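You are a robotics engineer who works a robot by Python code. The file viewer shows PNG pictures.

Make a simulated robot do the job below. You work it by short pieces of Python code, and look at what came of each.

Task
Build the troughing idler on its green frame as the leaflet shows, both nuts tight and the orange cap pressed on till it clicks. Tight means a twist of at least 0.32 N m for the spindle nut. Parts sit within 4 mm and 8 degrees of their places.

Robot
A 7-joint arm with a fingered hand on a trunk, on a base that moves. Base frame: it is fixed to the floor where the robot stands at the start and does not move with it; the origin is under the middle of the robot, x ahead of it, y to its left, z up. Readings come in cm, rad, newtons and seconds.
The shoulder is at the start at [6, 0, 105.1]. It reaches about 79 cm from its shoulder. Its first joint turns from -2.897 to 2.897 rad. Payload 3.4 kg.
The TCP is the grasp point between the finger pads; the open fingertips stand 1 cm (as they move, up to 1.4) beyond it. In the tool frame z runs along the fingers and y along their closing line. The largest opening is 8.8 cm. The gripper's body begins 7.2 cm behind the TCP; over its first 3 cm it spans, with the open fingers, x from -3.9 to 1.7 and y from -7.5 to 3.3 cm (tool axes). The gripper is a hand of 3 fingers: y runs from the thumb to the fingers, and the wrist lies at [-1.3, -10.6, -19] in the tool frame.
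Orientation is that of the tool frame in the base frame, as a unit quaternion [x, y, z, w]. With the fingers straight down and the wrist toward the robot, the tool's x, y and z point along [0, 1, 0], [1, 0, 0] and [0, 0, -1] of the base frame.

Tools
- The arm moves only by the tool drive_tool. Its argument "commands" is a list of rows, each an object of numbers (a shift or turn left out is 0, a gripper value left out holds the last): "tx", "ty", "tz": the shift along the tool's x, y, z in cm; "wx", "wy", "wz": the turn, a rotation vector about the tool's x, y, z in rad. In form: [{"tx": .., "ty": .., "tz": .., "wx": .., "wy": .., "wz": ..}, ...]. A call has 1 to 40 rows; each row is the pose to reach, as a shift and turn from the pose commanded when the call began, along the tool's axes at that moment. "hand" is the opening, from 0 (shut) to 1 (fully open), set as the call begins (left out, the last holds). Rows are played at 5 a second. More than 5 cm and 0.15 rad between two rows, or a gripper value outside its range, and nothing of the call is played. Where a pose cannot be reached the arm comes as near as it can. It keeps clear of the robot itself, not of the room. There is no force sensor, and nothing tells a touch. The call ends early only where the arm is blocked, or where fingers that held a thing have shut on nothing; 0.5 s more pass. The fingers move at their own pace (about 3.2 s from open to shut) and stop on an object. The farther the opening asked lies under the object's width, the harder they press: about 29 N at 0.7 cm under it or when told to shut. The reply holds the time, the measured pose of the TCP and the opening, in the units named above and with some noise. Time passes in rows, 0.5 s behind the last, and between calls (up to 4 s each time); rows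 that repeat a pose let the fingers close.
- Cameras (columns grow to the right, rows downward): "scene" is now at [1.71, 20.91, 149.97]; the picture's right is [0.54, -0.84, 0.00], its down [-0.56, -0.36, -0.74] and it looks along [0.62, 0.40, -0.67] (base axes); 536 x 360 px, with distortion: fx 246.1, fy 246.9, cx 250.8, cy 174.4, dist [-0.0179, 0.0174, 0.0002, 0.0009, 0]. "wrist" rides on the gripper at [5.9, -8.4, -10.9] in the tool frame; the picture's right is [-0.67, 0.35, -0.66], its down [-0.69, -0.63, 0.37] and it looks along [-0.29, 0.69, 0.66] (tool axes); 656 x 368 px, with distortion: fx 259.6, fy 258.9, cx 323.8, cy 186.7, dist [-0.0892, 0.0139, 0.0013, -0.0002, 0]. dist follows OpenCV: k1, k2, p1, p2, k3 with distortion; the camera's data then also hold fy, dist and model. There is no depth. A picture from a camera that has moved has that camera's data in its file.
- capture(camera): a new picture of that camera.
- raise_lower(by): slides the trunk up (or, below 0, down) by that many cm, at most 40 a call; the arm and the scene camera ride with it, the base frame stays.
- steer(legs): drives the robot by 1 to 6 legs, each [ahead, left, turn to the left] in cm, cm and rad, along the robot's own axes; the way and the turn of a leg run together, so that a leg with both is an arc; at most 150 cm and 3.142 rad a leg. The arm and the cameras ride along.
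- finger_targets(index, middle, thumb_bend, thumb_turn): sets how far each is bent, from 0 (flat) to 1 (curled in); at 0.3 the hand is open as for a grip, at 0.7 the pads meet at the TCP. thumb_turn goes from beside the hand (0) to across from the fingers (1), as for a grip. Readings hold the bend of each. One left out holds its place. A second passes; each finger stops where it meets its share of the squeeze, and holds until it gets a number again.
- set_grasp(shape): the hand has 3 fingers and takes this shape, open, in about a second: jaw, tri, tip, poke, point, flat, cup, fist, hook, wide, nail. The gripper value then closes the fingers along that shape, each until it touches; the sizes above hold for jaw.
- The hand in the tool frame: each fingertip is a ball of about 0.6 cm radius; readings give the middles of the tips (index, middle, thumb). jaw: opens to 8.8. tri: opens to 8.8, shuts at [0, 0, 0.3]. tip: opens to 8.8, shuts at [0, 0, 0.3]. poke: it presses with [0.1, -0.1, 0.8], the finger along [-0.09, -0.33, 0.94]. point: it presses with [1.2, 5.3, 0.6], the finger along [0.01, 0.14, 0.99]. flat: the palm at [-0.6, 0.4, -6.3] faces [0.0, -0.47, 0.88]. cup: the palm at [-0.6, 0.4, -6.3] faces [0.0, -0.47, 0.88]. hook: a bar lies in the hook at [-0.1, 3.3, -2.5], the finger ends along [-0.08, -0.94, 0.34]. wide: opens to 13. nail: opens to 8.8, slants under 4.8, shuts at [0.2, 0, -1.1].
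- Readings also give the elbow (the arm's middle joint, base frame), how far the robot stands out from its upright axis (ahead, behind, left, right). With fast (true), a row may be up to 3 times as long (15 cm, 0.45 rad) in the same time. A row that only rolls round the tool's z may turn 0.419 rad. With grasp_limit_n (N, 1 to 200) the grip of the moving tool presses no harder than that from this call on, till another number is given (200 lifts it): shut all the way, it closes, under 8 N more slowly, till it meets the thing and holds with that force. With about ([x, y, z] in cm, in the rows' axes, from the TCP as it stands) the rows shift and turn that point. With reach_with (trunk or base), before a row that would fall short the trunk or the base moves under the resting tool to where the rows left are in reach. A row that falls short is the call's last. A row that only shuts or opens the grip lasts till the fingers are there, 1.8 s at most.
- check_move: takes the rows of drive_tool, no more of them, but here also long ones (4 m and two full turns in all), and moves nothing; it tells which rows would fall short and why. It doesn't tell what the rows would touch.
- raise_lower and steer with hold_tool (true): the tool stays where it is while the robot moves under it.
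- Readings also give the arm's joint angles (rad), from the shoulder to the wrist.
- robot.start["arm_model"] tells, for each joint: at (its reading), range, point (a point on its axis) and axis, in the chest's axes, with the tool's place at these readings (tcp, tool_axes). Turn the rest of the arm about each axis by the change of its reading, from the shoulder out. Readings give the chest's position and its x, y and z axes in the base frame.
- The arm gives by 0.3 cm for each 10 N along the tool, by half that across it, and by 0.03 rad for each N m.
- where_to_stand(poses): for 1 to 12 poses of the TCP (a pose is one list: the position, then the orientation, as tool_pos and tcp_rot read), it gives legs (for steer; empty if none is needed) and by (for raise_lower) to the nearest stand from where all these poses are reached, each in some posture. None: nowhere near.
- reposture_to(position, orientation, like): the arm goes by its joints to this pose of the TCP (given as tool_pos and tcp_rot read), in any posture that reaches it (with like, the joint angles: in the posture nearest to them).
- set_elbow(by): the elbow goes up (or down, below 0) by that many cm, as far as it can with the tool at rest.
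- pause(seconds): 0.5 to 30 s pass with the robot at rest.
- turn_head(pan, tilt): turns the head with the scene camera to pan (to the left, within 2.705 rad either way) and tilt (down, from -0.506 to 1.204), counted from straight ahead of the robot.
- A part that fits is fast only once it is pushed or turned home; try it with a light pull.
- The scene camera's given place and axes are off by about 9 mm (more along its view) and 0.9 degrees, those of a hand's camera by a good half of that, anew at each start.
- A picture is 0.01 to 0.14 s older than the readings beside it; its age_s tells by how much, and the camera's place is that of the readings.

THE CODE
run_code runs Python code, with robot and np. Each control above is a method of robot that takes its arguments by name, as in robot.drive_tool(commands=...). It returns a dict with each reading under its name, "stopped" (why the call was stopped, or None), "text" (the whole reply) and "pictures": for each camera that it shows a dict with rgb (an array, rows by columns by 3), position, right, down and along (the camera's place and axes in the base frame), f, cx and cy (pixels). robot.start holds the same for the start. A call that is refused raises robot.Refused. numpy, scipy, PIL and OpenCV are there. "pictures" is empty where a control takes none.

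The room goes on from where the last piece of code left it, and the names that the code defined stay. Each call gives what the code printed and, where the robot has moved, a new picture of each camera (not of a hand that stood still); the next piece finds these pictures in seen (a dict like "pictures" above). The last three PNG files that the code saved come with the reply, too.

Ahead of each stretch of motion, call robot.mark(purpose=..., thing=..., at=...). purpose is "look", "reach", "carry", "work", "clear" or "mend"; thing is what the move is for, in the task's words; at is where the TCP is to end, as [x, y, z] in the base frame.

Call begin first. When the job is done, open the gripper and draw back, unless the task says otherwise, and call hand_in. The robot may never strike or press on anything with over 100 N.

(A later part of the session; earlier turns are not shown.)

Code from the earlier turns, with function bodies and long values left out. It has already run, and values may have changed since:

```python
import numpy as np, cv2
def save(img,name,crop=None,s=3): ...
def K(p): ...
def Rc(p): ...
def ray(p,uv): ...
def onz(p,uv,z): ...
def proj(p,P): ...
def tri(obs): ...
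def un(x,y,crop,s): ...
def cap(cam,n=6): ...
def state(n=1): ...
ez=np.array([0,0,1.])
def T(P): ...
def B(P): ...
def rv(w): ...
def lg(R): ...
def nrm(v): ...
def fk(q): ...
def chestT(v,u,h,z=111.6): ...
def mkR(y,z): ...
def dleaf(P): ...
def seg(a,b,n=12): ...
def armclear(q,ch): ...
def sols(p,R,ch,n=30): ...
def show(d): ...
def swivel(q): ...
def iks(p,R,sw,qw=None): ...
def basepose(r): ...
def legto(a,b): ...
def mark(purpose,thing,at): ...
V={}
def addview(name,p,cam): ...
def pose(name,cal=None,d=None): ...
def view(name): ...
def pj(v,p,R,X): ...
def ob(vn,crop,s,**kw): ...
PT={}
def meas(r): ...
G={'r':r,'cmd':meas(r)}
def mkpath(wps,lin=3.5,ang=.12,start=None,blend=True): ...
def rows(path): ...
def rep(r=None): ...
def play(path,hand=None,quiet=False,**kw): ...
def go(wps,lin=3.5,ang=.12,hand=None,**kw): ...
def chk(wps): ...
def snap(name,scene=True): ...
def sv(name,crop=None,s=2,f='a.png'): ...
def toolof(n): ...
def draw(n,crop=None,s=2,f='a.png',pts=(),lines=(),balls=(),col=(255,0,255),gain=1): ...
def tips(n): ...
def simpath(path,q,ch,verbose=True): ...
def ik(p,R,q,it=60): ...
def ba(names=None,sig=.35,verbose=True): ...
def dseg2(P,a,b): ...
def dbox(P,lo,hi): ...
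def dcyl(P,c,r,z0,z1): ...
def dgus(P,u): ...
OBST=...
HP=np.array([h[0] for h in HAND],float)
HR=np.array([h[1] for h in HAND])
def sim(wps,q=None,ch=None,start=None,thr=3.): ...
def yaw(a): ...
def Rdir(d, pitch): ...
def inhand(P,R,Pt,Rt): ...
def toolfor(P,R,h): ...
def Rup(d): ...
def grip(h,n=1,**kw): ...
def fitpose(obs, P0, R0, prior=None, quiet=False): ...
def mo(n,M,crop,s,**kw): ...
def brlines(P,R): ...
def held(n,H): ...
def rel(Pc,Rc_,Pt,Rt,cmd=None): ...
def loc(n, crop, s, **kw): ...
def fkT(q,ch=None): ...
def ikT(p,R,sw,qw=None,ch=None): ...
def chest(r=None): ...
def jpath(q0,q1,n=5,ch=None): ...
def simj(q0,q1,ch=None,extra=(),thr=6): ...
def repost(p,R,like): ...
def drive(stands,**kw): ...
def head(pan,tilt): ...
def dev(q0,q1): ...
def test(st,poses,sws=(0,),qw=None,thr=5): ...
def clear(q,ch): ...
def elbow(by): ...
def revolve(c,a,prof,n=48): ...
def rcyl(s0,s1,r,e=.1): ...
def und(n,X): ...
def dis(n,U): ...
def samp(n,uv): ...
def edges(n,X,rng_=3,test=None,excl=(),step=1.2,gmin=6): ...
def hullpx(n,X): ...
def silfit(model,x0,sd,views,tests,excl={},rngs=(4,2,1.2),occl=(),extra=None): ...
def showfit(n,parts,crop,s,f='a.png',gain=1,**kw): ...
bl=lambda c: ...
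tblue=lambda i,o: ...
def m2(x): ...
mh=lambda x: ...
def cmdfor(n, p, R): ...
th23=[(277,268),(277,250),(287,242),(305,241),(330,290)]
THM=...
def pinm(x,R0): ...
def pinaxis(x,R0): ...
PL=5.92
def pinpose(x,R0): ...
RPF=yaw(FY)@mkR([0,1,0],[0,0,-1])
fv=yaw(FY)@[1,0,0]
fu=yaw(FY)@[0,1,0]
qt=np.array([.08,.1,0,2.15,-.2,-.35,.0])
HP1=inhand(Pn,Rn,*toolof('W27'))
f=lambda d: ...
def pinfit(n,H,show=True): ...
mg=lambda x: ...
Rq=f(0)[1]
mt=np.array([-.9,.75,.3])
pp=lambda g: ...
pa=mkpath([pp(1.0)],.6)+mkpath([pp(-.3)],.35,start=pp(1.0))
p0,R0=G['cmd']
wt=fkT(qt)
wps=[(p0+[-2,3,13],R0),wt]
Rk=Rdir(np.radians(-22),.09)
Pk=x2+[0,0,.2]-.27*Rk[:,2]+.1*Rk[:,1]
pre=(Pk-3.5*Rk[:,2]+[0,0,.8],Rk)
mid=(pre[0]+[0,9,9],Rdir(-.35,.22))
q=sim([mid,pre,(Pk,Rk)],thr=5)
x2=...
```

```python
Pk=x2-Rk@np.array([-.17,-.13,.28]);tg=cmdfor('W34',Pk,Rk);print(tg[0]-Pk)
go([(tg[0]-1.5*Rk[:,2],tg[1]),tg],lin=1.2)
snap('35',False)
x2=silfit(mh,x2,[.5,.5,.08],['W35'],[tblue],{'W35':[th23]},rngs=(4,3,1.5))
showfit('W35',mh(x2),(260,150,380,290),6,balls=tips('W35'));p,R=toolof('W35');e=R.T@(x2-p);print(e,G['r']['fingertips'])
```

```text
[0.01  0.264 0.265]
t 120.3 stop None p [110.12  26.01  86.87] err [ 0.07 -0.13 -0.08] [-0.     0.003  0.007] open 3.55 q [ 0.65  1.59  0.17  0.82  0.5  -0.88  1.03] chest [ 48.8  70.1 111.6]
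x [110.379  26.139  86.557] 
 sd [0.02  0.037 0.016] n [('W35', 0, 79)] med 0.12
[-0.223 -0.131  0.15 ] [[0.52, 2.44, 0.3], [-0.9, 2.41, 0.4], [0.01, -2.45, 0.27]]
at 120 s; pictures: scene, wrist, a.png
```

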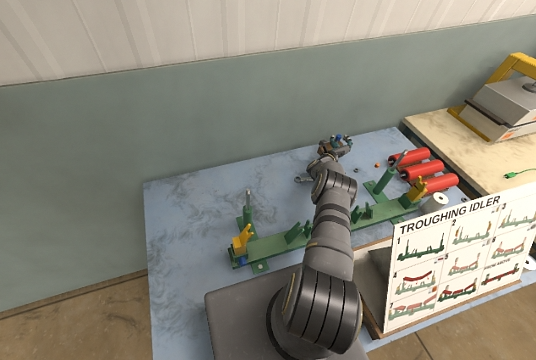

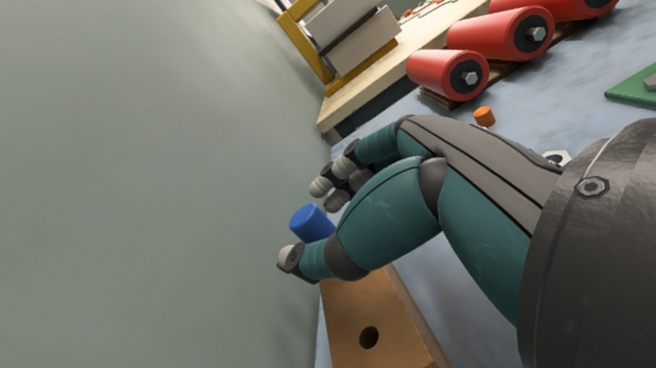

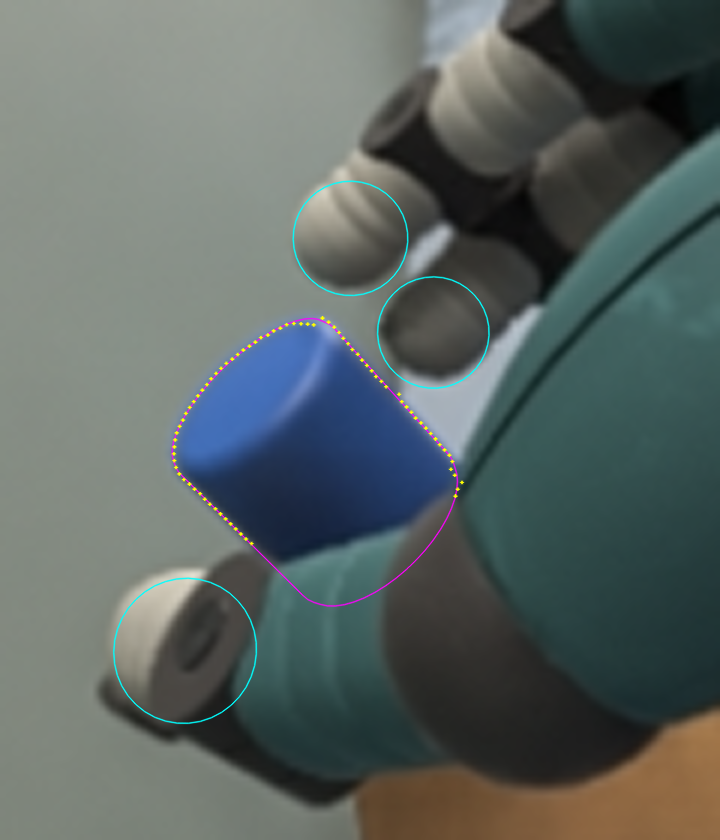

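```python
p0,R0=G['cmd'];pg=(p0+R0@(e-[-.19,-.15,.29]),R0)
play([pg]*5,hand=0,grasp_limit_n=11)
mark('carry','second blue pin',(74,17.2,85.5))
go([(pg[0]+[0,0,5],R0)],lin=1.)
snap('36',False);print(G['r']['fingertips'])
p,R=toolof('W36');HP2=(np.array([-.2,-.22,.3]),R.T@Rdir(np.radians(-22),0))
HP2=inhand(*pinfit('W36',HP2),p,R);print(HP2,HP1)
HR_=PT['skH'];print(HR_)
ex=[HP2[0]-PL*HP2[1][:,0]]
RPR=rv(fv*.17)@RPF
def pinR(d,tilt,H=None,dz=0):
    Rn=rv(fu*tilt)@RPR;return HR_+[0,0,dz]+(PL-d)*Rn[:,0],Rn
p0,R0=G['cmd'];qt2=np.array([.2,0.0,.1,1.5,.55,1.0,-1.5]);
qa=sim([(p0+[-3,6,9],R0)],thr=6)
wps=[(p0+[-3,6,9],R0)]+jpath(qa,qt2,5);q=sim(wps,thr=6)
for st_ in ((35,70,0),(20,60,0),(20,30,0)): simj(q,q,chestT(*st_),ex,thr=10)
for st_ in [(20,-10,0),(20,-18,0)]:
    ch=chestT(*st_);a=toolfor(*pinR(-.7,.25),HP2)
    sim([((75,5,108),a[1]),(a[0]+[2,-2,8],a[1]),a,toolfor(*pinR(.4,.2),HP2),toolfor(*pinR(1.2,.05),HP2),toolfor(*pinR(4.7,0),HP2)],q=q,ch=ch,start=fkT(q,ch),thr=4)
```

```text
t 121.8 stop None p [109.92  26.11  86.71] err [ 0.01 -0.06 -0.22] [-0.     0.003  0.007] open 1.37 q [ 0.65  1.58  0.16  0.83  0.49 -0.89  1.04] chest [ 48.8  70.1 111.6]
t 123.5 stop None p [109.98  26.24  91.67] err [ 0.07  0.06 -0.26] [0.002 0.004 0.005] open 1.43 q [ 0.67  1.39  0.17  1.04  0.51 -0.91  1.03] chest [ 48.8  70.1 111.6]
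[[0.47, 1.33, 0.33], [-0.93, 1.36, 0.28], [-0.09, -1.42, 0.25]]
x [110.202  26.186  91.635   0.01    0.005   5.92    0.39    0.46    0.21 ] 
 sd [0.017 0.032 0.012 0.004 0.004 0.001 0.001 0.001 0.001] n [('W36', 0, 65), ('W36', 1, 40)] med 0.16
(array([-0.021, -0.128,  0.191]), array([[ 0.995, -0.006,  0.103],
       [ 0.005,  1.   ,  0.003],
       [-0.103, -0.003,  0.995]])) (array([-0.151, -0.242,  0.394]), array([[ 0.985,  0.027,  0.168],
       [-0.028,  1.   , -0.   ],
       [-0.168, -0.004,  0.986]]))
[75.217 17.253 85.355]
0 [106.9  32.2 100.9] [ 0.67  0.94  0.23  1.6   0.58 -1.05  1.03] sw 0.19 dq 0.09  {'board': (5.3, 'upper')}
0 [106.9  32.2 100.9] [ 0.67  0.94  0.23  1.6   0.58 -1.05  1.03] sw 0.19 dq 0.09  {'board': (5.3, 'upper')}
1 [113.6  39.4 104.9] [ 0.55  0.75  0.17  1.58  0.58 -0.63  0.55] sw 0.11 dq 0.06  {}
2 [116.1  48.7 109.7] [ 0.4   0.56  0.07  1.56  0.47 -0.21  0.17] sw 0.04 dq 0.05  {}
3 [114.3  58.2 115.1] [ 0.6   0.4   0.42  1.54  0.09  0.16 -0.09] sw 0.17 dq 0.04  {}
4 [109.   66.4 120.8] [ 0.96  0.28  0.94  1.52  0.14  0.54 -0.72] sw 0.27 dq 0.07  {}
5 [101.2  72.8 126.4] [ 1.37 -0.    1.27  1.5   0.55  1.   -1.5 ] sw 0.00 dq 0.07  {}
[[87.4, 72.8, 126.4], [87.4, 72.8, 126.4], [87.4, 72.8, 126.4], [87.4, 72.8, 126.4], [87.4, 72.8, 126.4], [87.4, 72.8, 126.4], [87.4, 72.8, 126.4]] {}
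[[72.4, 62.8, 126.4], [72.4, 62.8, 126.4], [72.4, 62.8, 126.4], [72.4, 62.8, 126.4], [72.4, 62.8, 126.4], [72.4, 62.8, 126.4], [72.4, 62.8, 126.4]] {}
[[72.4, 32.8, 126.4], [72.4, 32.8, 126.4], [72.4, 32.8, 126.4], [72.4, 32.8, 126.4], [72.4, 32.8, 126.4], [72.4, 32.8, 126.4], [72.4, 32.8, 126.4]] {}
0 [ 75   5 108] [ 0.4   1.02  1.    0.93  0.02  1.39 -1.27] sw 0.83 dq 0.13  {}
1 [70.8 15.3 95.2] [ 0.32  1.11  0.96  1.29 -0.01  0.91 -1.29] sw 0.83 dq 0.05  {'brR': (3.3, 'pip')}
2 [68.8 17.3 87.2] [ 0.28  1.25  0.91  1.35 -0.04  0.74 -1.36] sw 0.86 dq 0.03  {'brR': (3.3, 'pip'), 'riser': (0.0, 'ttip'), 'gusR': (2.7, 'ftip'), 'w2': (2.7, 'thumb')}
3 [69.8 17.3 86.7] [ 0.27  1.27  0.91  1.33 -0.06  0.71 -1.39] sw 0.87 dq 0.03  {'riser': (1.0, 'ttip'), 'gusR': (3.5, 'ftip'), 'w2': (1.9, 'thumb'), 'brR': (2.6, 'palm')}
4 [70.5 17.3 85.8] [ 0.32  1.25  0.92  1.44 -0.1   0.54 -1.47] sw 0.88 dq 0.06  {'riser': (1.2, 'ttip'), 'gusR': (3.7, 'ftip'), 'w2': (1.3, 'thumb'), 'brR': (2.7, 'palm'), 'beam': (3.6, 'ttip')}
5 [74.  17.3 85.6] [ 0.26  1.31  0.92  1.27 -0.12  0.59 -1.51] sw 0.90 dq 0.06  {'riser': (2.2, 'thumb'), 'w2': (-0.1, 'thumb'), 'beam': (1.2, 'ttip'), 'brR': (0.2, 'knuck')}
0 [ 75   5 108] [ 0.21  1.05  0.99  0.84 -0.02  1.32 -1.16] sw 0.84 dq 0.11  {}
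1 [70.8 15.3 95.2] [ 0.09  1.18  0.94  1.1  -0.05  0.89 -1.17] sw 0.84 dq 0.04  {'brR': (3.3, 'pip')}
2 [68.8 17.3 87.2] [ 0.04  1.32  0.91  1.14 -0.08  0.73 -1.23] sw 0.88 dq 0.03  {'brR': (3.3, 'pip'), 'riser': (0.0, 'ttip'), 'gusR': (2.7, 'ftip'), 'w2': (2.7, 'thumb')}
3 [69.8 17.3 86.7] [ 0.04  1.34  0.9   1.12 -0.09  0.7  -1.26] sw 0.88 dq 0.03  {'riser': (1.0, 'ttip'), 'gusR': (3.5, 'ftip'), 'w2': (1.9, 'thumb'), 'brR': (2.6, 'palm')}
4 [70.5 17.3 85.8] [ 0.07  1.31  0.9   1.24 -0.14  0.52 -1.33] sw 0.88 dq 0.06  {'riser': (1.2, 'ttip'), 'gusR': (3.7, 'ftip'), 'w2': (1.3, 'thumb'), 'brR': (2.7, 'palm'), 'beam': (3.6, 'ttip')}
5 [74.  17.3 85.6] [ 0.02  1.38  0.9   1.05 -0.15  0.59 -1.38] sw 0.90 dq 0.07  {'riser': (2.2, 'thumb'), 'w2': (-0.1, 'thumb'), 'beam': (1.2, 'ttip'), 'brR': (0.2, 'knuck')}
at 124 s; pictures: scene, wrist, a.png
```

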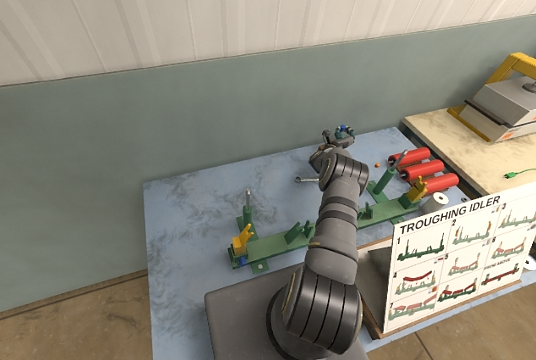

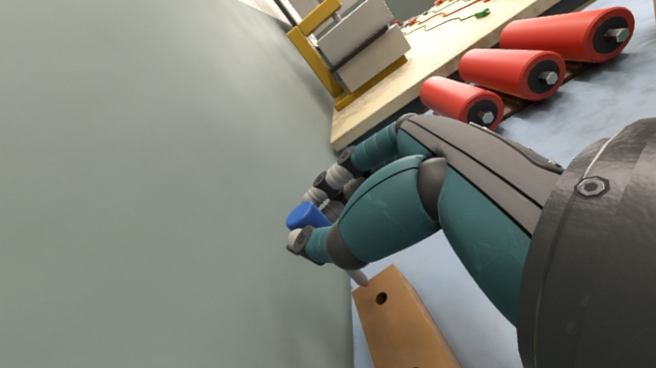

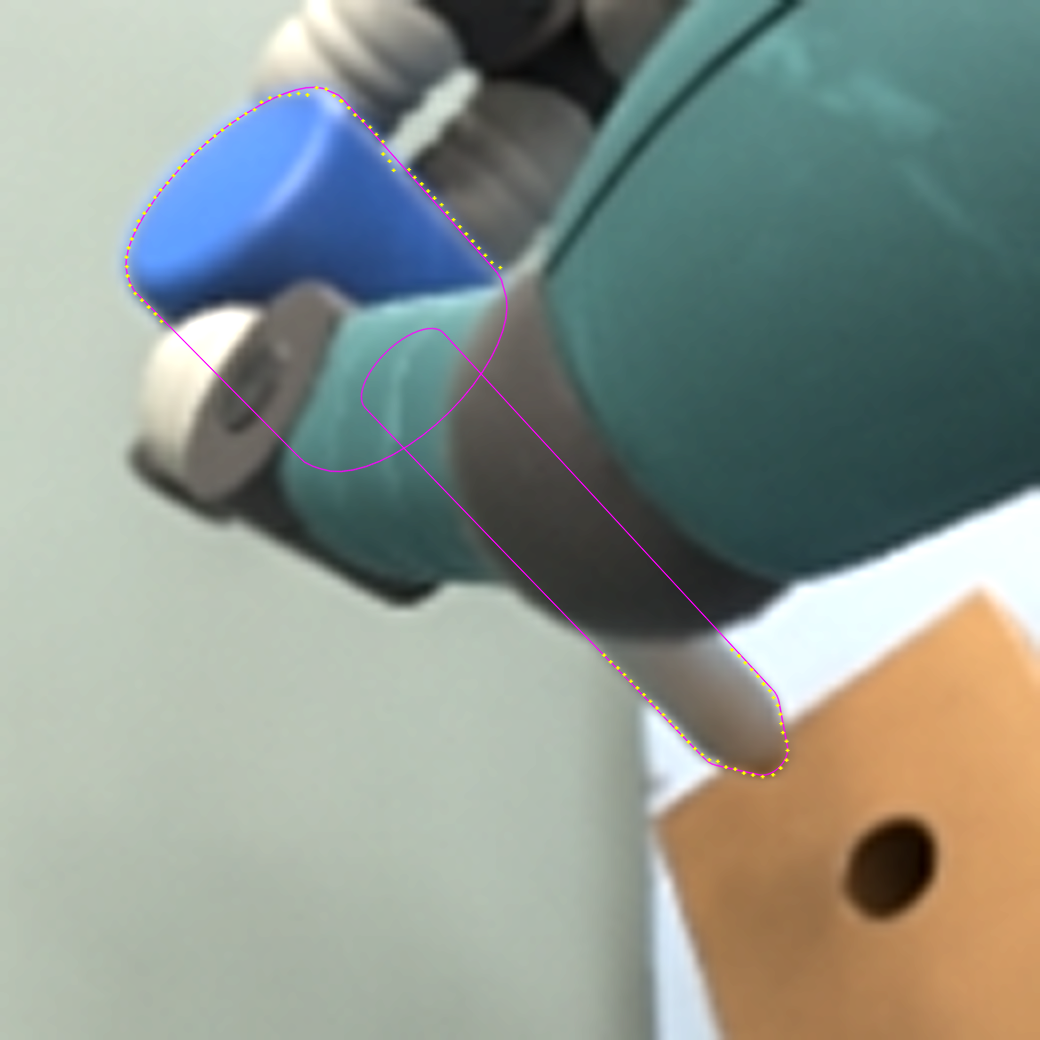

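```python
OBST['wall']=lambda P:116-P[:,0]
w=view('W36');p,R=toolof('W36')
for nme,uv,rp in [('mcp',(345,250),19),('ip',(303,240),10),('cmc',(432,185),25)]:
    o,d=ray(w,uv);o=R.T@(o-p);d=R.T@d
    print(nme,[(np.round(o+d*(x-o[0])/d[0],2),round(rp/260*(x-o[0])/d[0],2)) for x in (0,.5)])
print('riser edge',onz(view('W9'),un(474,744,(80,40),4.2),87.15),onz(view('W9'),un(0,762,(80,40),4.2),87.15),onz(view('W10'),un(0,848,(0,120),6),87.15),onz(view('W10'),un(400,1138,(0,120),6),87.15),onz(view('W12'),(137,367),87.15))
print(tri([(view('W9'),un(474,744,(80,40),4.2)),(view('W3'),un(1150,155,(0,160),6)),(view('W2'),un(530,770,(30,50),8))]),tri([(view('W9'),un(499,790,(80,40),4.2)),(view('W3'),un(1125,173,(0,160),6))]))
wh=lambda c:(c.min(-1)>110)&(c[...,0]>c[...,2]+3)
mw=lambda x:[revolve([x[0],x[1],0],ez,rcyl(80.05,x[2],x[3],.08))]
xw2=silfit(mw,[73.9,9.3,88.1,2.4],[1]*4,['W2','W3','W9'],[lambda i,o:wh(i)&~wh(o)]);showfit('W9',mw(xw2),(150,120,270,250),6)
xw1=silfit(mw,[50.65,3,88.1,2.4],[1]*4,['W6','W13','W14'],[lambda i,o:wh(i)&~wh(o)])
```

```text
mcp [(array([ 0.  , -2.95, -3.82]), np.float64(0.76)), (array([ 0.5 , -3.49, -4.5 ]), np.float64(0.68))]
ip [(array([ 0.  , -1.36, -0.06]), np.float64(0.54)), (array([ 0.5 , -2.06, -1.11]), np.float64(0.48))]
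cmc [(array([ 0.  , -1.01, -7.36]), np.float64(0.94)), (array([ 0.5 , -1.74, -7.7 ]), np.float64(0.85))]
riser edge [67.617  7.923 87.15 ] [67.64  15.751 87.15 ] [67.816 47.957 87.15 ] [67.919 35.731 87.15 ] [68.154 23.626 87.15 ]
(array([67.912,  8.212, 86.838]), [array([-1., -0.]), array([-0.1,  0.4]), array([0. , 0.1])]) (array([67.906,  8.176, 85.759]), [array([-0.2, -0. ]), array([-0. ,  0.1])])
x [73.944  9.424 88.079  2.25 ] 
 sd [0.007 0.006 0.008 0.004] n [('W2', 0, 96), ('W3', 0, 99), ('W9', 0, 161)] med 0.09
x [50.75   3.028 88.156  2.247] 
 sd [0.006 0.007 0.006 0.003] n [('W6', 0, 164), ('W13', 0, 54), ('W14', 0, 221)] med 0.20
at 124 s; pictures: a.png
```

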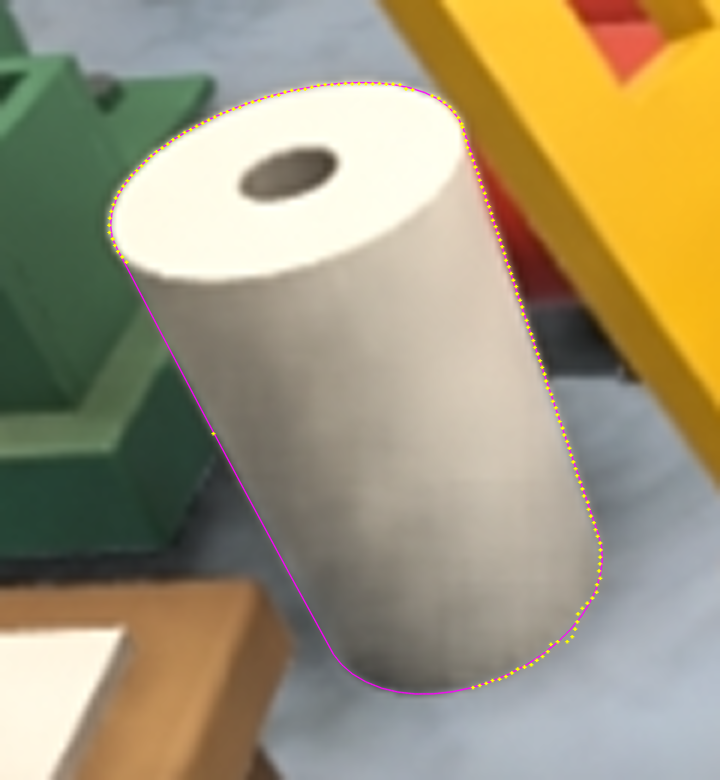

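```python
OBST['riser']=lambda P:np.minimum(dbox(P,(46.8,8,80),(68,52,86.85)),dbox(P,(47.8,8.9,80),(66.9,51,87.3)))
OBST['w1']=lambda P:dcyl(P,(50.75,3.03),2.25,80,88.1);OBST['w2']=lambda P:dcyl(P,(73.94,9.42),2.25,80,88.1)
HP[6]=[.6,-3.8,-4.5];HR[6]=1.1
RPR=rv(fv*.13)@RPF
qm=np.array([.3,.25,.05,2.0,.3,-.35,.2]);qm2=np.array([.15,.0,0,1.85,.3,.35,-.7]);qt2=np.array([.1,-.05,0,1.6,.5,.95,-1.5])
wps=[(p0+[-3,6,9],R0),fkT(qm),fkT(qm2),fkT(qt2)];q=sim(wps,thr=7)
for st_ in ((35,70,0),(20,60,0),(20,30,0)): simj(q,q,chestT(*st_),ex,thr=10)
ch=chestT(20,-10,0);a=toolfor(*pinR(-.5,.3,dz=1.3),HP2)
sim([((75,5,106),a[1]),(a[0]+[1.5,-2,7],a[1]),a,toolfor(*pinR(-.1,.28),HP2),toolfor(*pinR(1.2,.05),HP2),toolfor(*pinR(4.4,0),HP2)],q=q,ch=ch,start=fkT(q,ch),thr=4)
```

```text
0 [106.9  32.2 100.9] [ 0.67  0.94  0.23  1.6   0.58 -1.05  1.03] sw 0.19 dq 0.09  {'board': (5.3, 'upper'), 'wall': (4.6, 'ttip')}
1 [109.   56.3 109.9] [ 0.36  0.25  0.12  2.    0.32 -0.35  0.16] sw 0.03 dq 0.06  {'wall': (4.9, 'ftip')}
2 [104.5  64.6 117.4] [ 1.62  0.32  1.67  1.85 -0.66  0.4   0.05] sw 0.37 dq 0.33  {'wall': (5.0, 'ftip')}
3 [100.1  71.7 124.6] [ 1.41  0.7   1.96  1.6  -0.66  1.   -0.76] sw 0.95 dq 0.06  {}
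[[86.3, 71.7, 124.6], [86.3, 71.7, 124.6], [86.3, 71.7, 124.6], [86.3, 71.7, 124.6], [86.3, 71.7, 124.6], [86.3, 71.7, 124.6], [86.3, 71.7, 124.6]] {}
[[71.3, 61.7, 124.6], [71.3, 61.7, 124.6], [71.3, 61.7, 124.6], [71.3, 61.7, 124.6], [71.3, 61.7, 124.6], [71.3, 61.7, 124.6], [71.3, 61.7, 124.6]] {}
[[71.3, 31.7, 124.6], [71.3, 31.7, 124.6], [71.3, 31.7, 124.6], [71.3, 31.7, 124.6], [71.3, 31.7, 124.6], [71.3, 31.7, 124.6], [71.3, 31.7, 124.6]] {}
0 [ 75   5 106] [ 0.44  1.28  1.45  0.86 -0.5   1.48 -1.06] sw 1.33 dq 0.10  {}
1 [70.6 15.3 95.8] [ 0.4   1.38  1.36  1.22 -0.57  1.07 -0.95] sw 1.29 dq 0.05  {'brR': (3.4, 'pip')}
2 [69.1 17.3 88.8] [ 0.37  1.49  1.28  1.27 -0.63  0.93 -0.98] sw 1.29 dq 0.03  {'brR': (2.8, 'knuck'), 'riser': (1.0, 'ttip'), 'gusR': (3.1, 'ttip')}
3 [69.4 17.3 87.2] [ 0.36  1.51  1.27  1.25 -0.64  0.9  -1.01] sw 1.30 dq 0.01  {'riser': (0.6, 'ttip'), 'gusR': (3.1, 'ttip'), 'brR': (2.5, 'knuck'), 'w2': (3.5, 'thumb')}
4 [70.5 17.3 85.8] [ 0.43  1.47  1.22  1.43 -0.77  0.65 -1.04] sw 1.25 dq 0.06  {'riser': (0.8, 'ttip'), 'gusR': (3.3, 'ftip'), 'w2': (2.6, 'thumb'), 'brR': (2.6, 'knuck'), 'beam': (3.6, 'ttip')}
5 [73.7 17.3 85.6] [ 0.37  1.52  1.24  1.28 -0.77  0.69 -1.12] sw 1.28 dq 0.05  {'riser': (2.4, 'ftip'), 'w2': (1.0, 'thumb'), 'beam': (1.4, 'ttip'), 'brR': (0.5, 'knuck')}
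at 124 s; pictures: none, as the robot has not moved
```

```python
qt=np.array([.08,.12,0,2.15,.15,-.3,-.1]);wps=[(p0+[-3,6,9],R0),fkT(qt)];q=sim(wps,thr=6)
for v_ in (42,35,28,20): simj(q,q,chestT(v_,70,0),ex,thr=7)
go(wps);drive([(19.5,69,0)])
qa=np.array(G['r']['joint angles']);qt2=np.array([.5,.3,.6,1.25,.1,1.1,-1.3])
wps=jpath(qa,qt2,4);q=sim(wps,thr=8);simj(q,q,chestT(20,30,0),ex,thr=10)
sim([((75,5,106),a[1]),(a[0]+[1.5,-2,7],a[1]),a,toolfor(*pinR(1.2,.05),HP2),toolfor(*pinR(4.4,0),HP2)],q=q,ch=ch,start=fkT(q,ch),thr=5)
```

```text
0 [106.9  32.2 100.9] [ 0.67  0.94  0.23  1.6   0.58 -1.05  1.03] sw 0.19 dq 0.09  {'board': (5.3, 'upper'), 'wall': (4.6, 'ttip')}
1 [106.   66.3 108.5] [ 0.19  0.12  0.12  2.15  0.18 -0.3  -0.14] sw 0.01 dq 0.08  {}
[[99.2, 66.3, 108.5], [99.2, 66.3, 108.5], [99.2, 66.3, 108.5], [99.2, 66.3, 108.5], [99.2, 66.3, 108.5], [99.2, 66.3, 108.5], [99.2, 66.3, 108.5]] {}
[[92.2, 66.3, 108.5], [92.2, 66.3, 108.5], [92.2, 66.3, 108.5], [92.2, 66.3, 108.5], [92.2, 66.3, 108.5], [92.2, 66.3, 108.5], [92.2, 66.3, 108.5]] {}
[[85.2, 66.3, 108.5], [85.2, 66.3, 108.5], [85.2, 66.3, 108.5], [85.2, 66.3, 108.5], [85.2, 66.3, 108.5], [85.2, 66.3, 108.5], [85.2, 66.3, 108.5]] {'spL': (6.0, 'ttip', np.float64(0.0))}
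[[77.2, 66.3, 108.5], [77.2, 66.3, 108.5], [77.2, 66.3, 108.5], [77.2, 66.3, 108.5], [77.2, 66.3, 108.5], [77.2, 66.3, 108.5], [77.2, 66.3, 108.5]] {}
t 129.0 stop None p [106.    66.41 108.31] err [ 0.05  0.13 -0.22] [0.003 0.004 0.005] open 1.51 q [ 0.19  0.13  0.12  2.14  0.17 -0.3  -0.13] chest [ 48.7  70.  111.6]
base [18.923 69.026  0.003]
t 131.3 stop None p [ 76.14  65.52 108.31] err [0. 0. 0.] [0. 0. 0.] open 1.51 q [ 0.19  0.13  0.12  2.14  0.17 -0.3  -0.13] chest [ 18.9  69.  111.5]
0 [ 77.9  68.  110. ] [ 0.35  0.18  0.33  1.92 -0.11  0.05 -0.17] sw 0.06 dq 0.08  {}
1 [ 78.1  69.8 113. ] [ 0.61  0.25  0.67  1.7  -0.07  0.4  -0.56] sw 0.17 dq 0.09  {}
2 [ 77.1  70.9 117. ] [ 0.67  0.31  0.8   1.47 -0.05  0.75 -0.9 ] sw 0.25 dq 0.06  {}
3 [ 74.9  70.9 121.7] [ 0.69  0.36  0.88  1.25 -0.05  1.1  -1.22] sw 0.34 dq 0.05  {}
[[76.0, 31.7, 121.7], [76.0, 31.7, 121.7], [76.0, 31.7, 121.7], [76.0, 31.7, 121.7], [76.0, 31.7, 121.7], [76.0, 31.7, 121.7], [76.0, 31.7, 121.7]] {}
0 [ 75   5 106] [ 0.33  1.04  0.9   0.86  0.04  1.44 -1.27] sw 0.77 dq 0.06  {}
1 [70.6 15.3 95.8] [ 0.25  1.08  0.89  1.22  0.04  0.99 -1.26] sw 0.76 dq 0.05  {'brR': (3.4, 'pip')}
2 [69.1 17.3 88.8] [ 0.21  1.21  0.85  1.27  0.01  0.84 -1.32] sw 0.79 dq 0.03  {'brR': (2.8, 'knuck'), 'gusR': (3.1, 'ttip'), 'riser': (1.0, 'ttip'), 'w2': (4.5, 'ttip')}
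3 [70.5 17.3 85.8] [ 0.27  1.21  0.87  1.43 -0.05  0.54 -1.47] sw 0.81 dq 0.06  {'riser': (0.8, 'ttip'), 'gusR': (3.2, 'ttip'), 'w2': (2.6, 'thumb'), 'brR': (2.8, 'palm'), 'beam': (3.6, 'ttip'), 'table': (4.5, 'ttip')}
4 [73.7 17.3 85.6] [ 0.22  1.26  0.86  1.28 -0.07  0.58 -1.5 ] sw 0.82 dq 0.05  {'riser': (2.4, 'ftip'), 'gusR': (4.3, 'knuck'), 'table': (4.3, 'ttip'), 'w2': (1.0, 'thumb'), 'beam': (1.4, 'ttip'), 'brR': (0.5, 'knuck')}
at 131 s; pictures: scene, wrist
```

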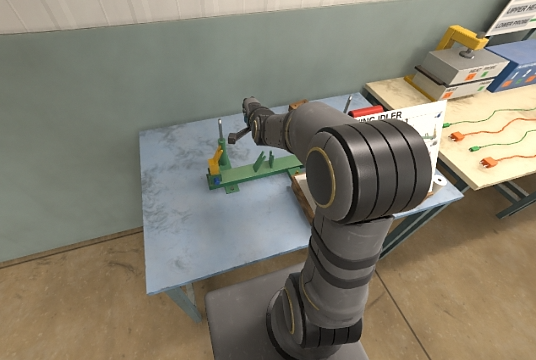

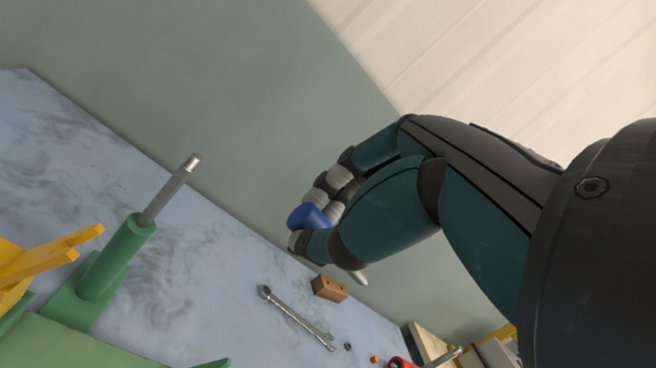

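```python
snap('37',False)
go(wps)
q=np.array(G['r']['joint angles'])
if clear(q,chestT(19.5,30,0))['board'][0]>6:
    drive([(19.5,-8,0)]);head(-.05,.95)
    snap('38',False);HP2=inhand(*pinfit('W38',HP2),*toolof('W38'));print(HP2)
    a=toolfor(*pinR(-.4,.3,dz=1.6),HP2);wps=[((75,5,106),a[1]),(a[0]+[-.3,-2,8],a[1]),a];sim(wps,thr=5)
    pa=mkpath(wps,1);print(min(OBST['brR']((p+R@(HP2[0]-PL*HP2[1][:,0]))[None])[0] for p,R in pa))
```

```text
t 134.6 stop None p [ 75.09  70.99 121.77] err [0.18 0.13 0.1 ] [ 0.006 -0.001  0.001] open 1.52 q [ 0.7   0.37  0.9   1.24 -0.06  1.1  -1.22] chest [ 19.   69.  111.5]
base [20.378 -8.233  0.023]
t 138.9 stop None p [ 76.51  -5.16 121.75] err [0. 0. 0.] [0. 0. 0.] open 1.52 q [ 0.7   0.37  0.9   1.24 -0.06  1.1  -1.21] chest [ 20.4  -8.2 111.6]
x [ 76.496  -5.438 121.547   0.015  -0.011   5.92    0.389   0.46    0.21 ] 
 sd [0.021 0.008 0.019 0.002 0.003 0.001 0.001 0.001 0.001] n [('W38', 0, 65), ('W38', 1, 36)] med 0.25
(array([-0.067, -0.044,  0.309]), array([[ 0.993,  0.005,  0.118],
       [-0.006,  1.   ,  0.003],
       [-0.118, -0.004,  0.993]]))
0 [ 75   5 106] [ 0.43  1.01  0.91  0.94  0.05  1.41 -1.3 ] sw 0.76 dq 0.06  {}
1 [68.9 15.2 97.1] [ 0.4   0.98  0.93  1.42  0.07  0.93 -1.28] sw 0.73 dq 0.07  {'board': (3.5, 'cam'), 'gusR': (4.1, 'ftip')}
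2 [69.2 17.2 89.1] [ 0.3   1.16  0.86  1.35  0.02  0.82 -1.34] sw 0.78 dq 0.03  {'board': (3.6, 'cam'), 'gusR': (3.2, 'ftip'), 'brR': (2.9, 'knuck'), 'riser': (1.3, 'ttip'), 'w2': (4.7, 'ttip')}
0.4653674036738238
at 140 s; pictures: scene, wrist, a.png
```

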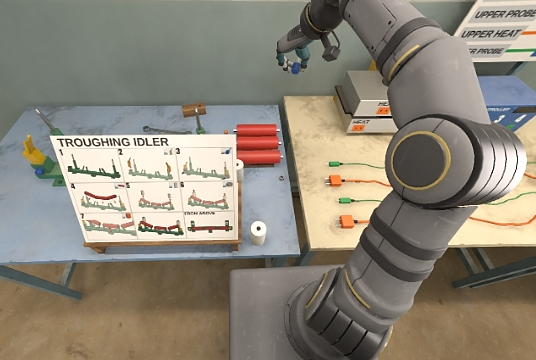

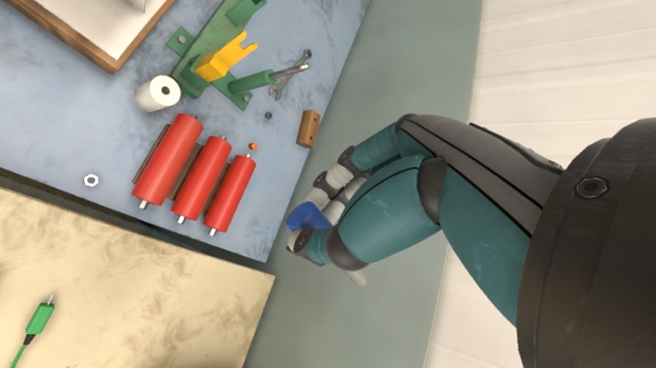

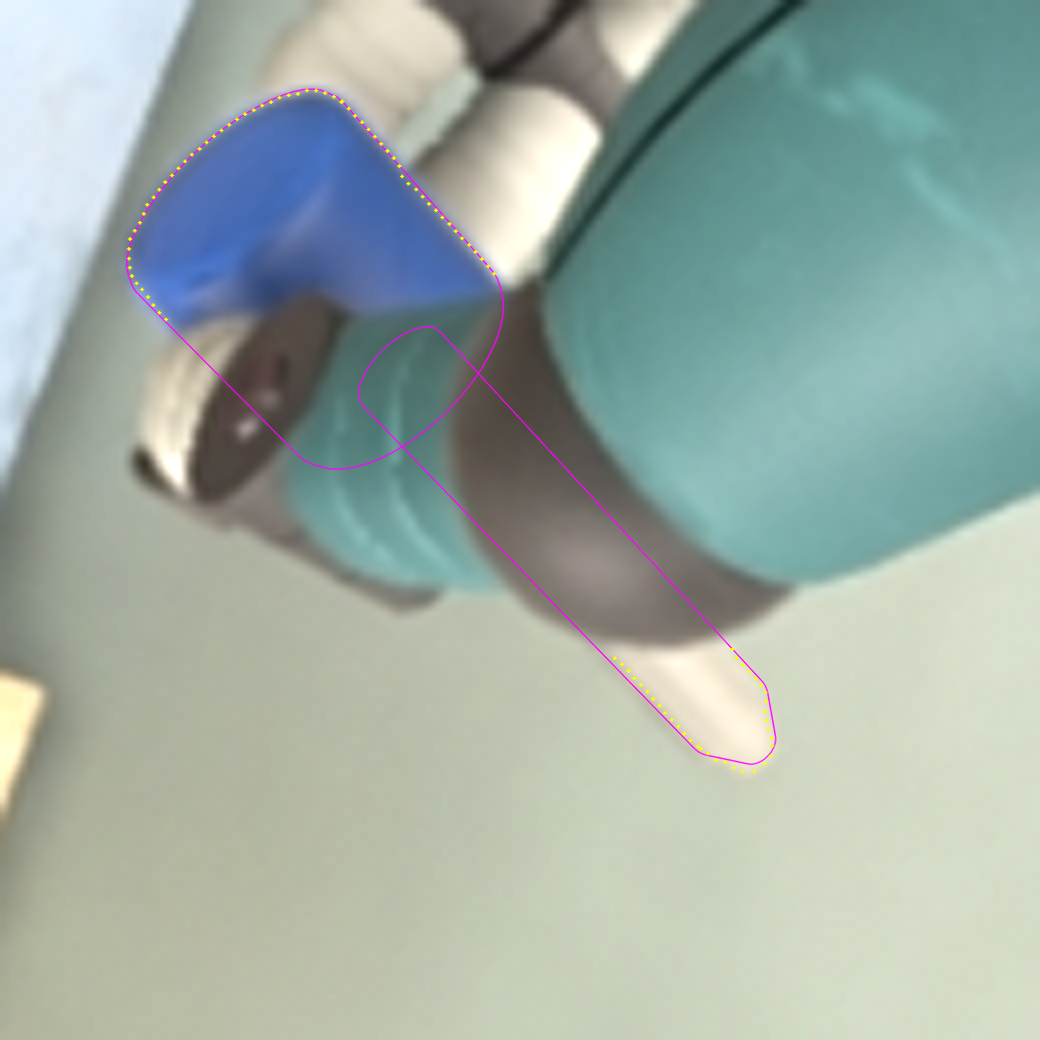

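```python
HP2=(np.array([-.035,-.1,.23]),HP2[1])
a=toolfor(*pinR(-.65,.3,dz=1.6),HP2);wps=[((75,5,106),a[1]),(a[0]+[-.1,-2,8],a[1]),a]
pa=mkpath(wps[:2]+[(a[0]+[0,-.4,2.5],a[1])],3);pa+=mkpath([a],1,start=pa[-1]);play(pa)
snap('39',False);Pn,Rn=pinfit('W39',HP2,False);draw('W39',(260,180,440,350),6.5,gain=1.3,pts=[Pn-PL*Rn[:,0]])
```

```text
t 144.8 stop None p [68.8  17.23 89.16] err [-0.15 -0.05  0.02] [-0.002 -0.001 -0.001] open 1.52 q [ 0.31  1.14  0.85  1.38  0.05  0.81 -1.36] chest [ 20.4  -8.2 111.6]
x [68.805 16.993 88.963  0.014  0.002  5.92   0.39   0.46   0.21 ] 
 sd [0.007 0.027 0.027 0.004 0.004 0.001 0.001 0.001 0.001] n [('W39', 0, 64), ('W39', 1, 39)] med 0.15
at 145 s; pictures: scene, wrist, a.png
```

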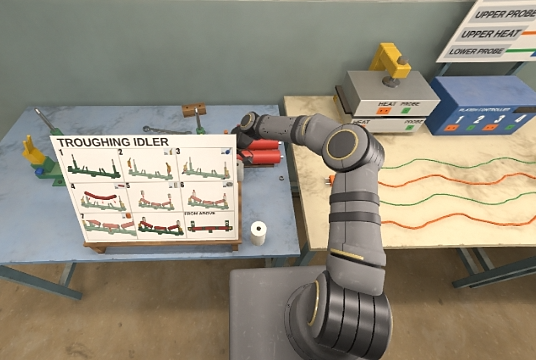

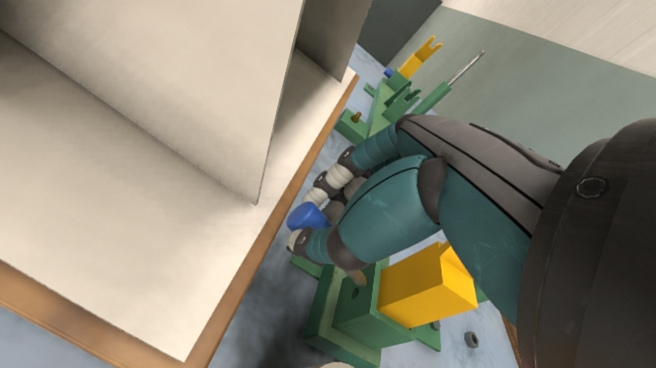

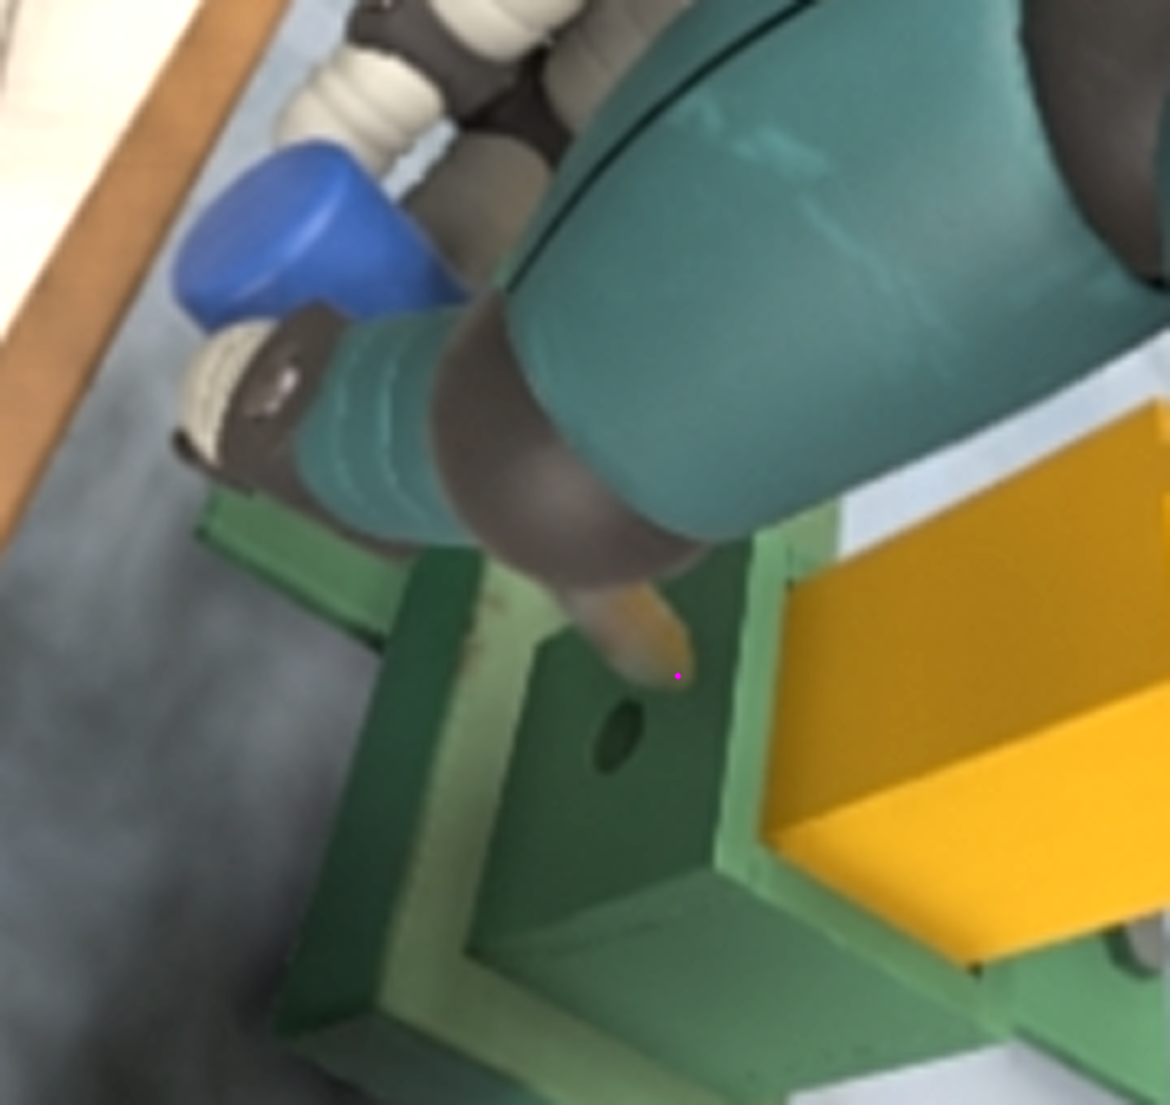

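```python
HP2=inhand(Pn,Rn,*toolof('W39'))
ob('W39',(260,180),6.5,skH=(619,736),skFRo=(714,866),skBRo=(1014,1041),skFRb=(464,954),skFLb=(535,645),bmFR=(376,1005),ftFR=(196,526))
ob('W39',(0,0),1,whBR=(184,362),gusR=(256,205.5))
ba(verbose=['W39']);print(V['W39']['d'])
P39,R39=held('W39',HP2);tip=P39-PL*R39[:,0];print('tip',tip,'hole',PT['skH'],HP2[0],-R39[:,0])
w=view('W39');print([onz(w,un(*q,(260,180),6.5),86.85) for q in [(288,0),(0,565)]])
```

```text
scene [-0.488  0.17   0.407 -0.     0.02  -0.014] wrist [ 0.409  0.624  0.113 -0.01  -0.     0.004] sd [0.029 0.031 0.051 0.001 0.001 0.001]
{'S0': 0.32, 'S17': 0.41, 'S2': 0.29, 'S21': 0.4, 'W0': 0.24, 'W10': 0.2, 'W18': 0.17, 'W2': 0.26, 'W20': 0.25, 'W22': 0.11, 'W27': 0.27, 'W3': 0.2, 'W39': 0.35, 'W4': 0.12, 'W6': 0.15, 'W9': 0.23, 'tips': 0.65}
bad []
whBR [66.89  8.97 87.32]; ftFR [71.16 19.55 80.88]; gusR [65.87 17.34 87.26]; skH [75.2  17.25 85.36]; skFRo [75.33 15.29 87.16]; skBRo [79.41 15.34 87.17]; skFLb [75.14 19.18 83.23]; skFRb [75.24 15.25 83.16]; bmFR [74.32 14.28 83.01]; 
[ 0.047  0.05  -0.028 -0.001  0.001  0.   ]
tip [74.514 16.981 87.161] hole [75.198 17.253 85.355] [-0.052 -0.113  0.21 ] [ 0.952  0.005 -0.307]
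[array([67.764, 22.324, 86.85 ]), array([67.871, 14.32 , 86.85 ])]
at 145 s; pictures: none, as the robot has not moved
```

```python
HR_=PT['skH'].copy();c0=G['cmd'];f=lambda d,t,dz=0:rel(P39,R39,*pinR(d,t,dz=dz),c0)
mark('work','second blue pin',f(4.9,0)[0])
pa=mkpath([f(-.2,.27,.9),f(-.12,.2)],.4,.04,blend=False);pa+=[pa[-1]];pa+=mkpath([f(.45,.13),f(.95,.03)],.3,.04,start=pa[-1]);play(pa)
snap('40',False);Ph,Rh=held('W40',HP2);G['E']=[];print(Ph-PL*Rh[:,0],G['r']['fingertips'])
showfit('W40',pinm(np.r_[Ph,0,0,PL,.39,.46,.21],Rh),(270,190,400,320),8,gain=1.4,pts=[PT['skH']]);draw('W40',(320,250,400,320),12,'b.png',gain=1.8)
```

```text
t 148.3 stop None p [70.15 17.43 85.84] err [-0.1  -0.12  0.16] [-0.     0.003 -0.   ] open 1.47 q [ 0.36  1.16  0.87  1.56 -0.03  0.46 -1.53] chest [ 20.4  -8.2 111.6]
[76.088 17.49  85.31 ] [[0.47, 1.33, 0.33], [-0.93, 1.36, 0.28], [-0.03, -1.38, 0.22]]
at 148 s; pictures: scene, wrist, a.png, b.png
```

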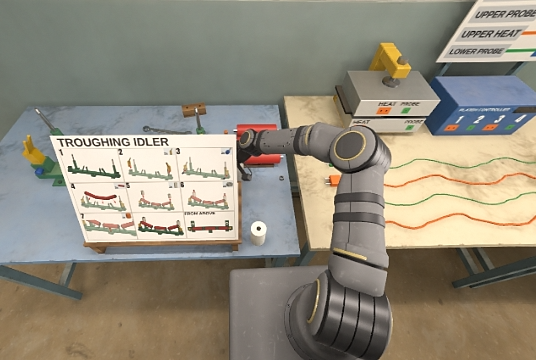

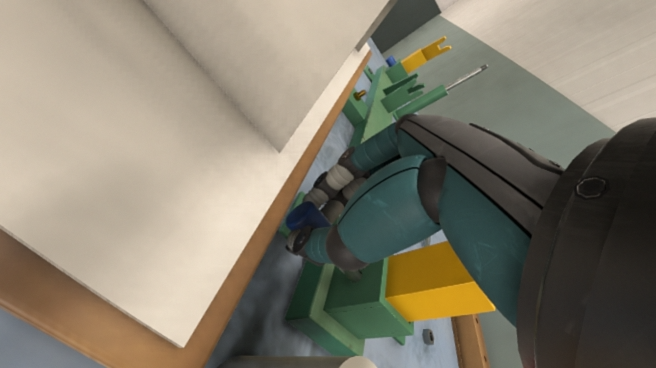

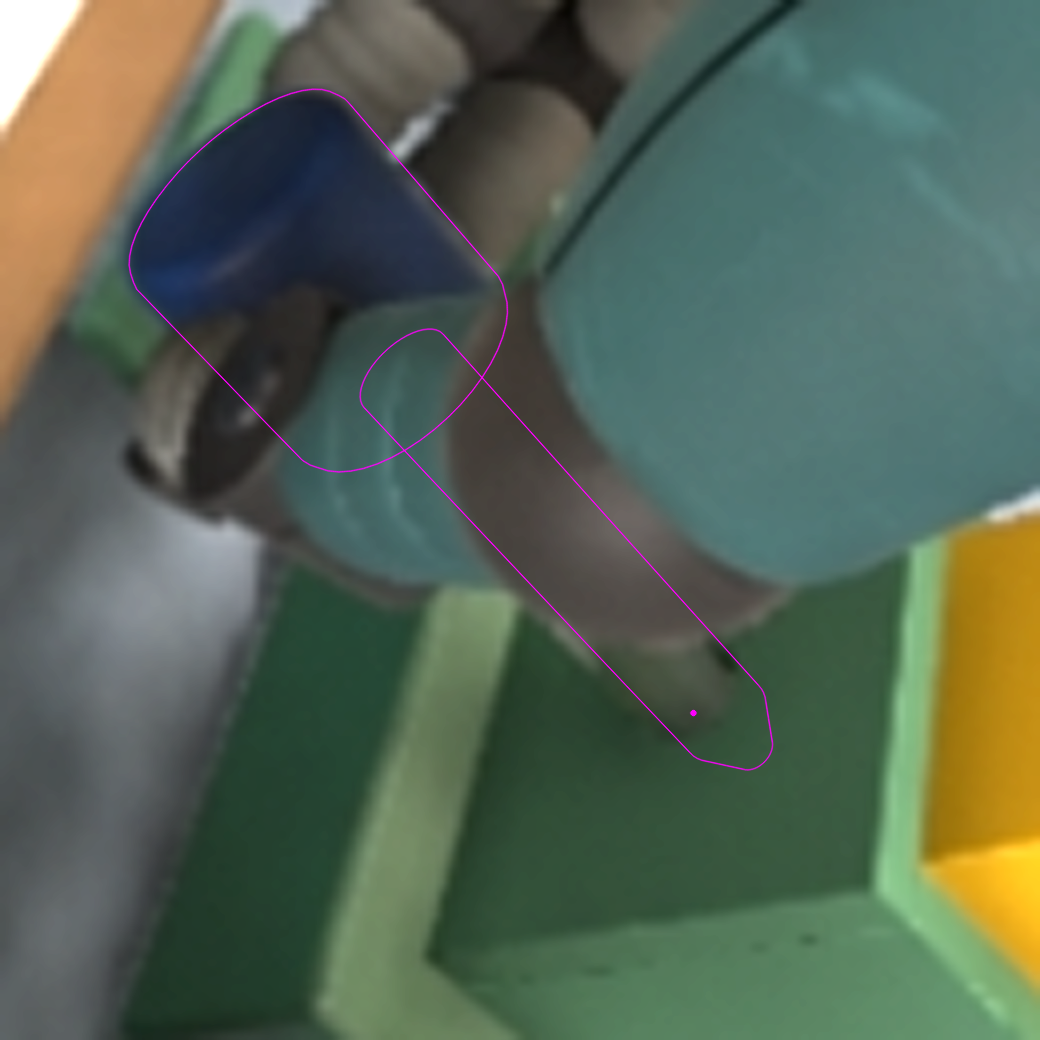

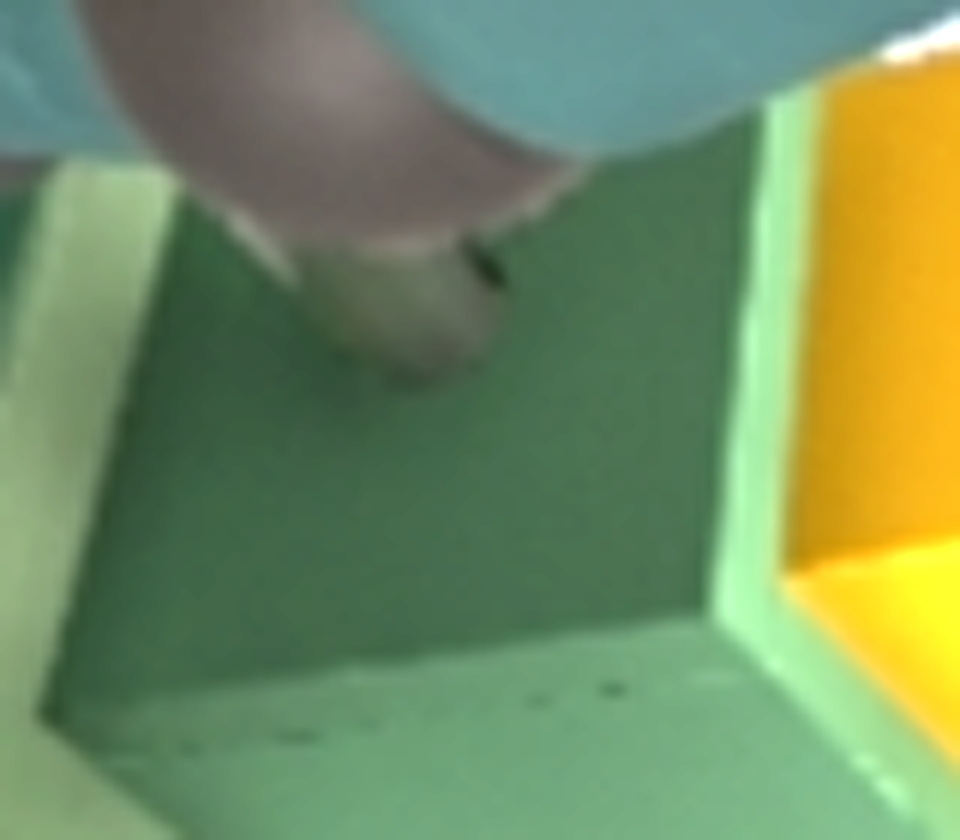

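```python
HR_=HR_+[0,-.05,0]
go([f(1.6,0),f(4.35,0)],lin=.5)
snap('41',False);Ph,Rh=held('W41',HP2);print(Ph,(PT['skH']-Ph)@fv-1,G['r']['fingertips'])
showfit('W41',pinm(np.r_[Ph,0,0,PL,.39,.46,.21],Rh),(220,160,420,368),5,gain=1.4,pts=[PT[k] for k in ('skH','skFRo','skFRb','skBRo','bmFR')])
```

```text
t 150.4 stop None p [73.38 17.44 85.48] err [-0.26 -0.08 -0.05] [-0.003  0.005 -0.002] open 1.47 q [ 0.31  1.22  0.86  1.39 -0.04  0.53 -1.55] chest [ 20.4  -8.2 111.6]
[73.515 17.233 85.285] 0.6826040979040311 [[0.47, 1.33, 0.33], [-0.93, 1.36, 0.28], [-0.03, -1.38, 0.22]]
at 150 s; pictures: scene, wrist, a.png
```

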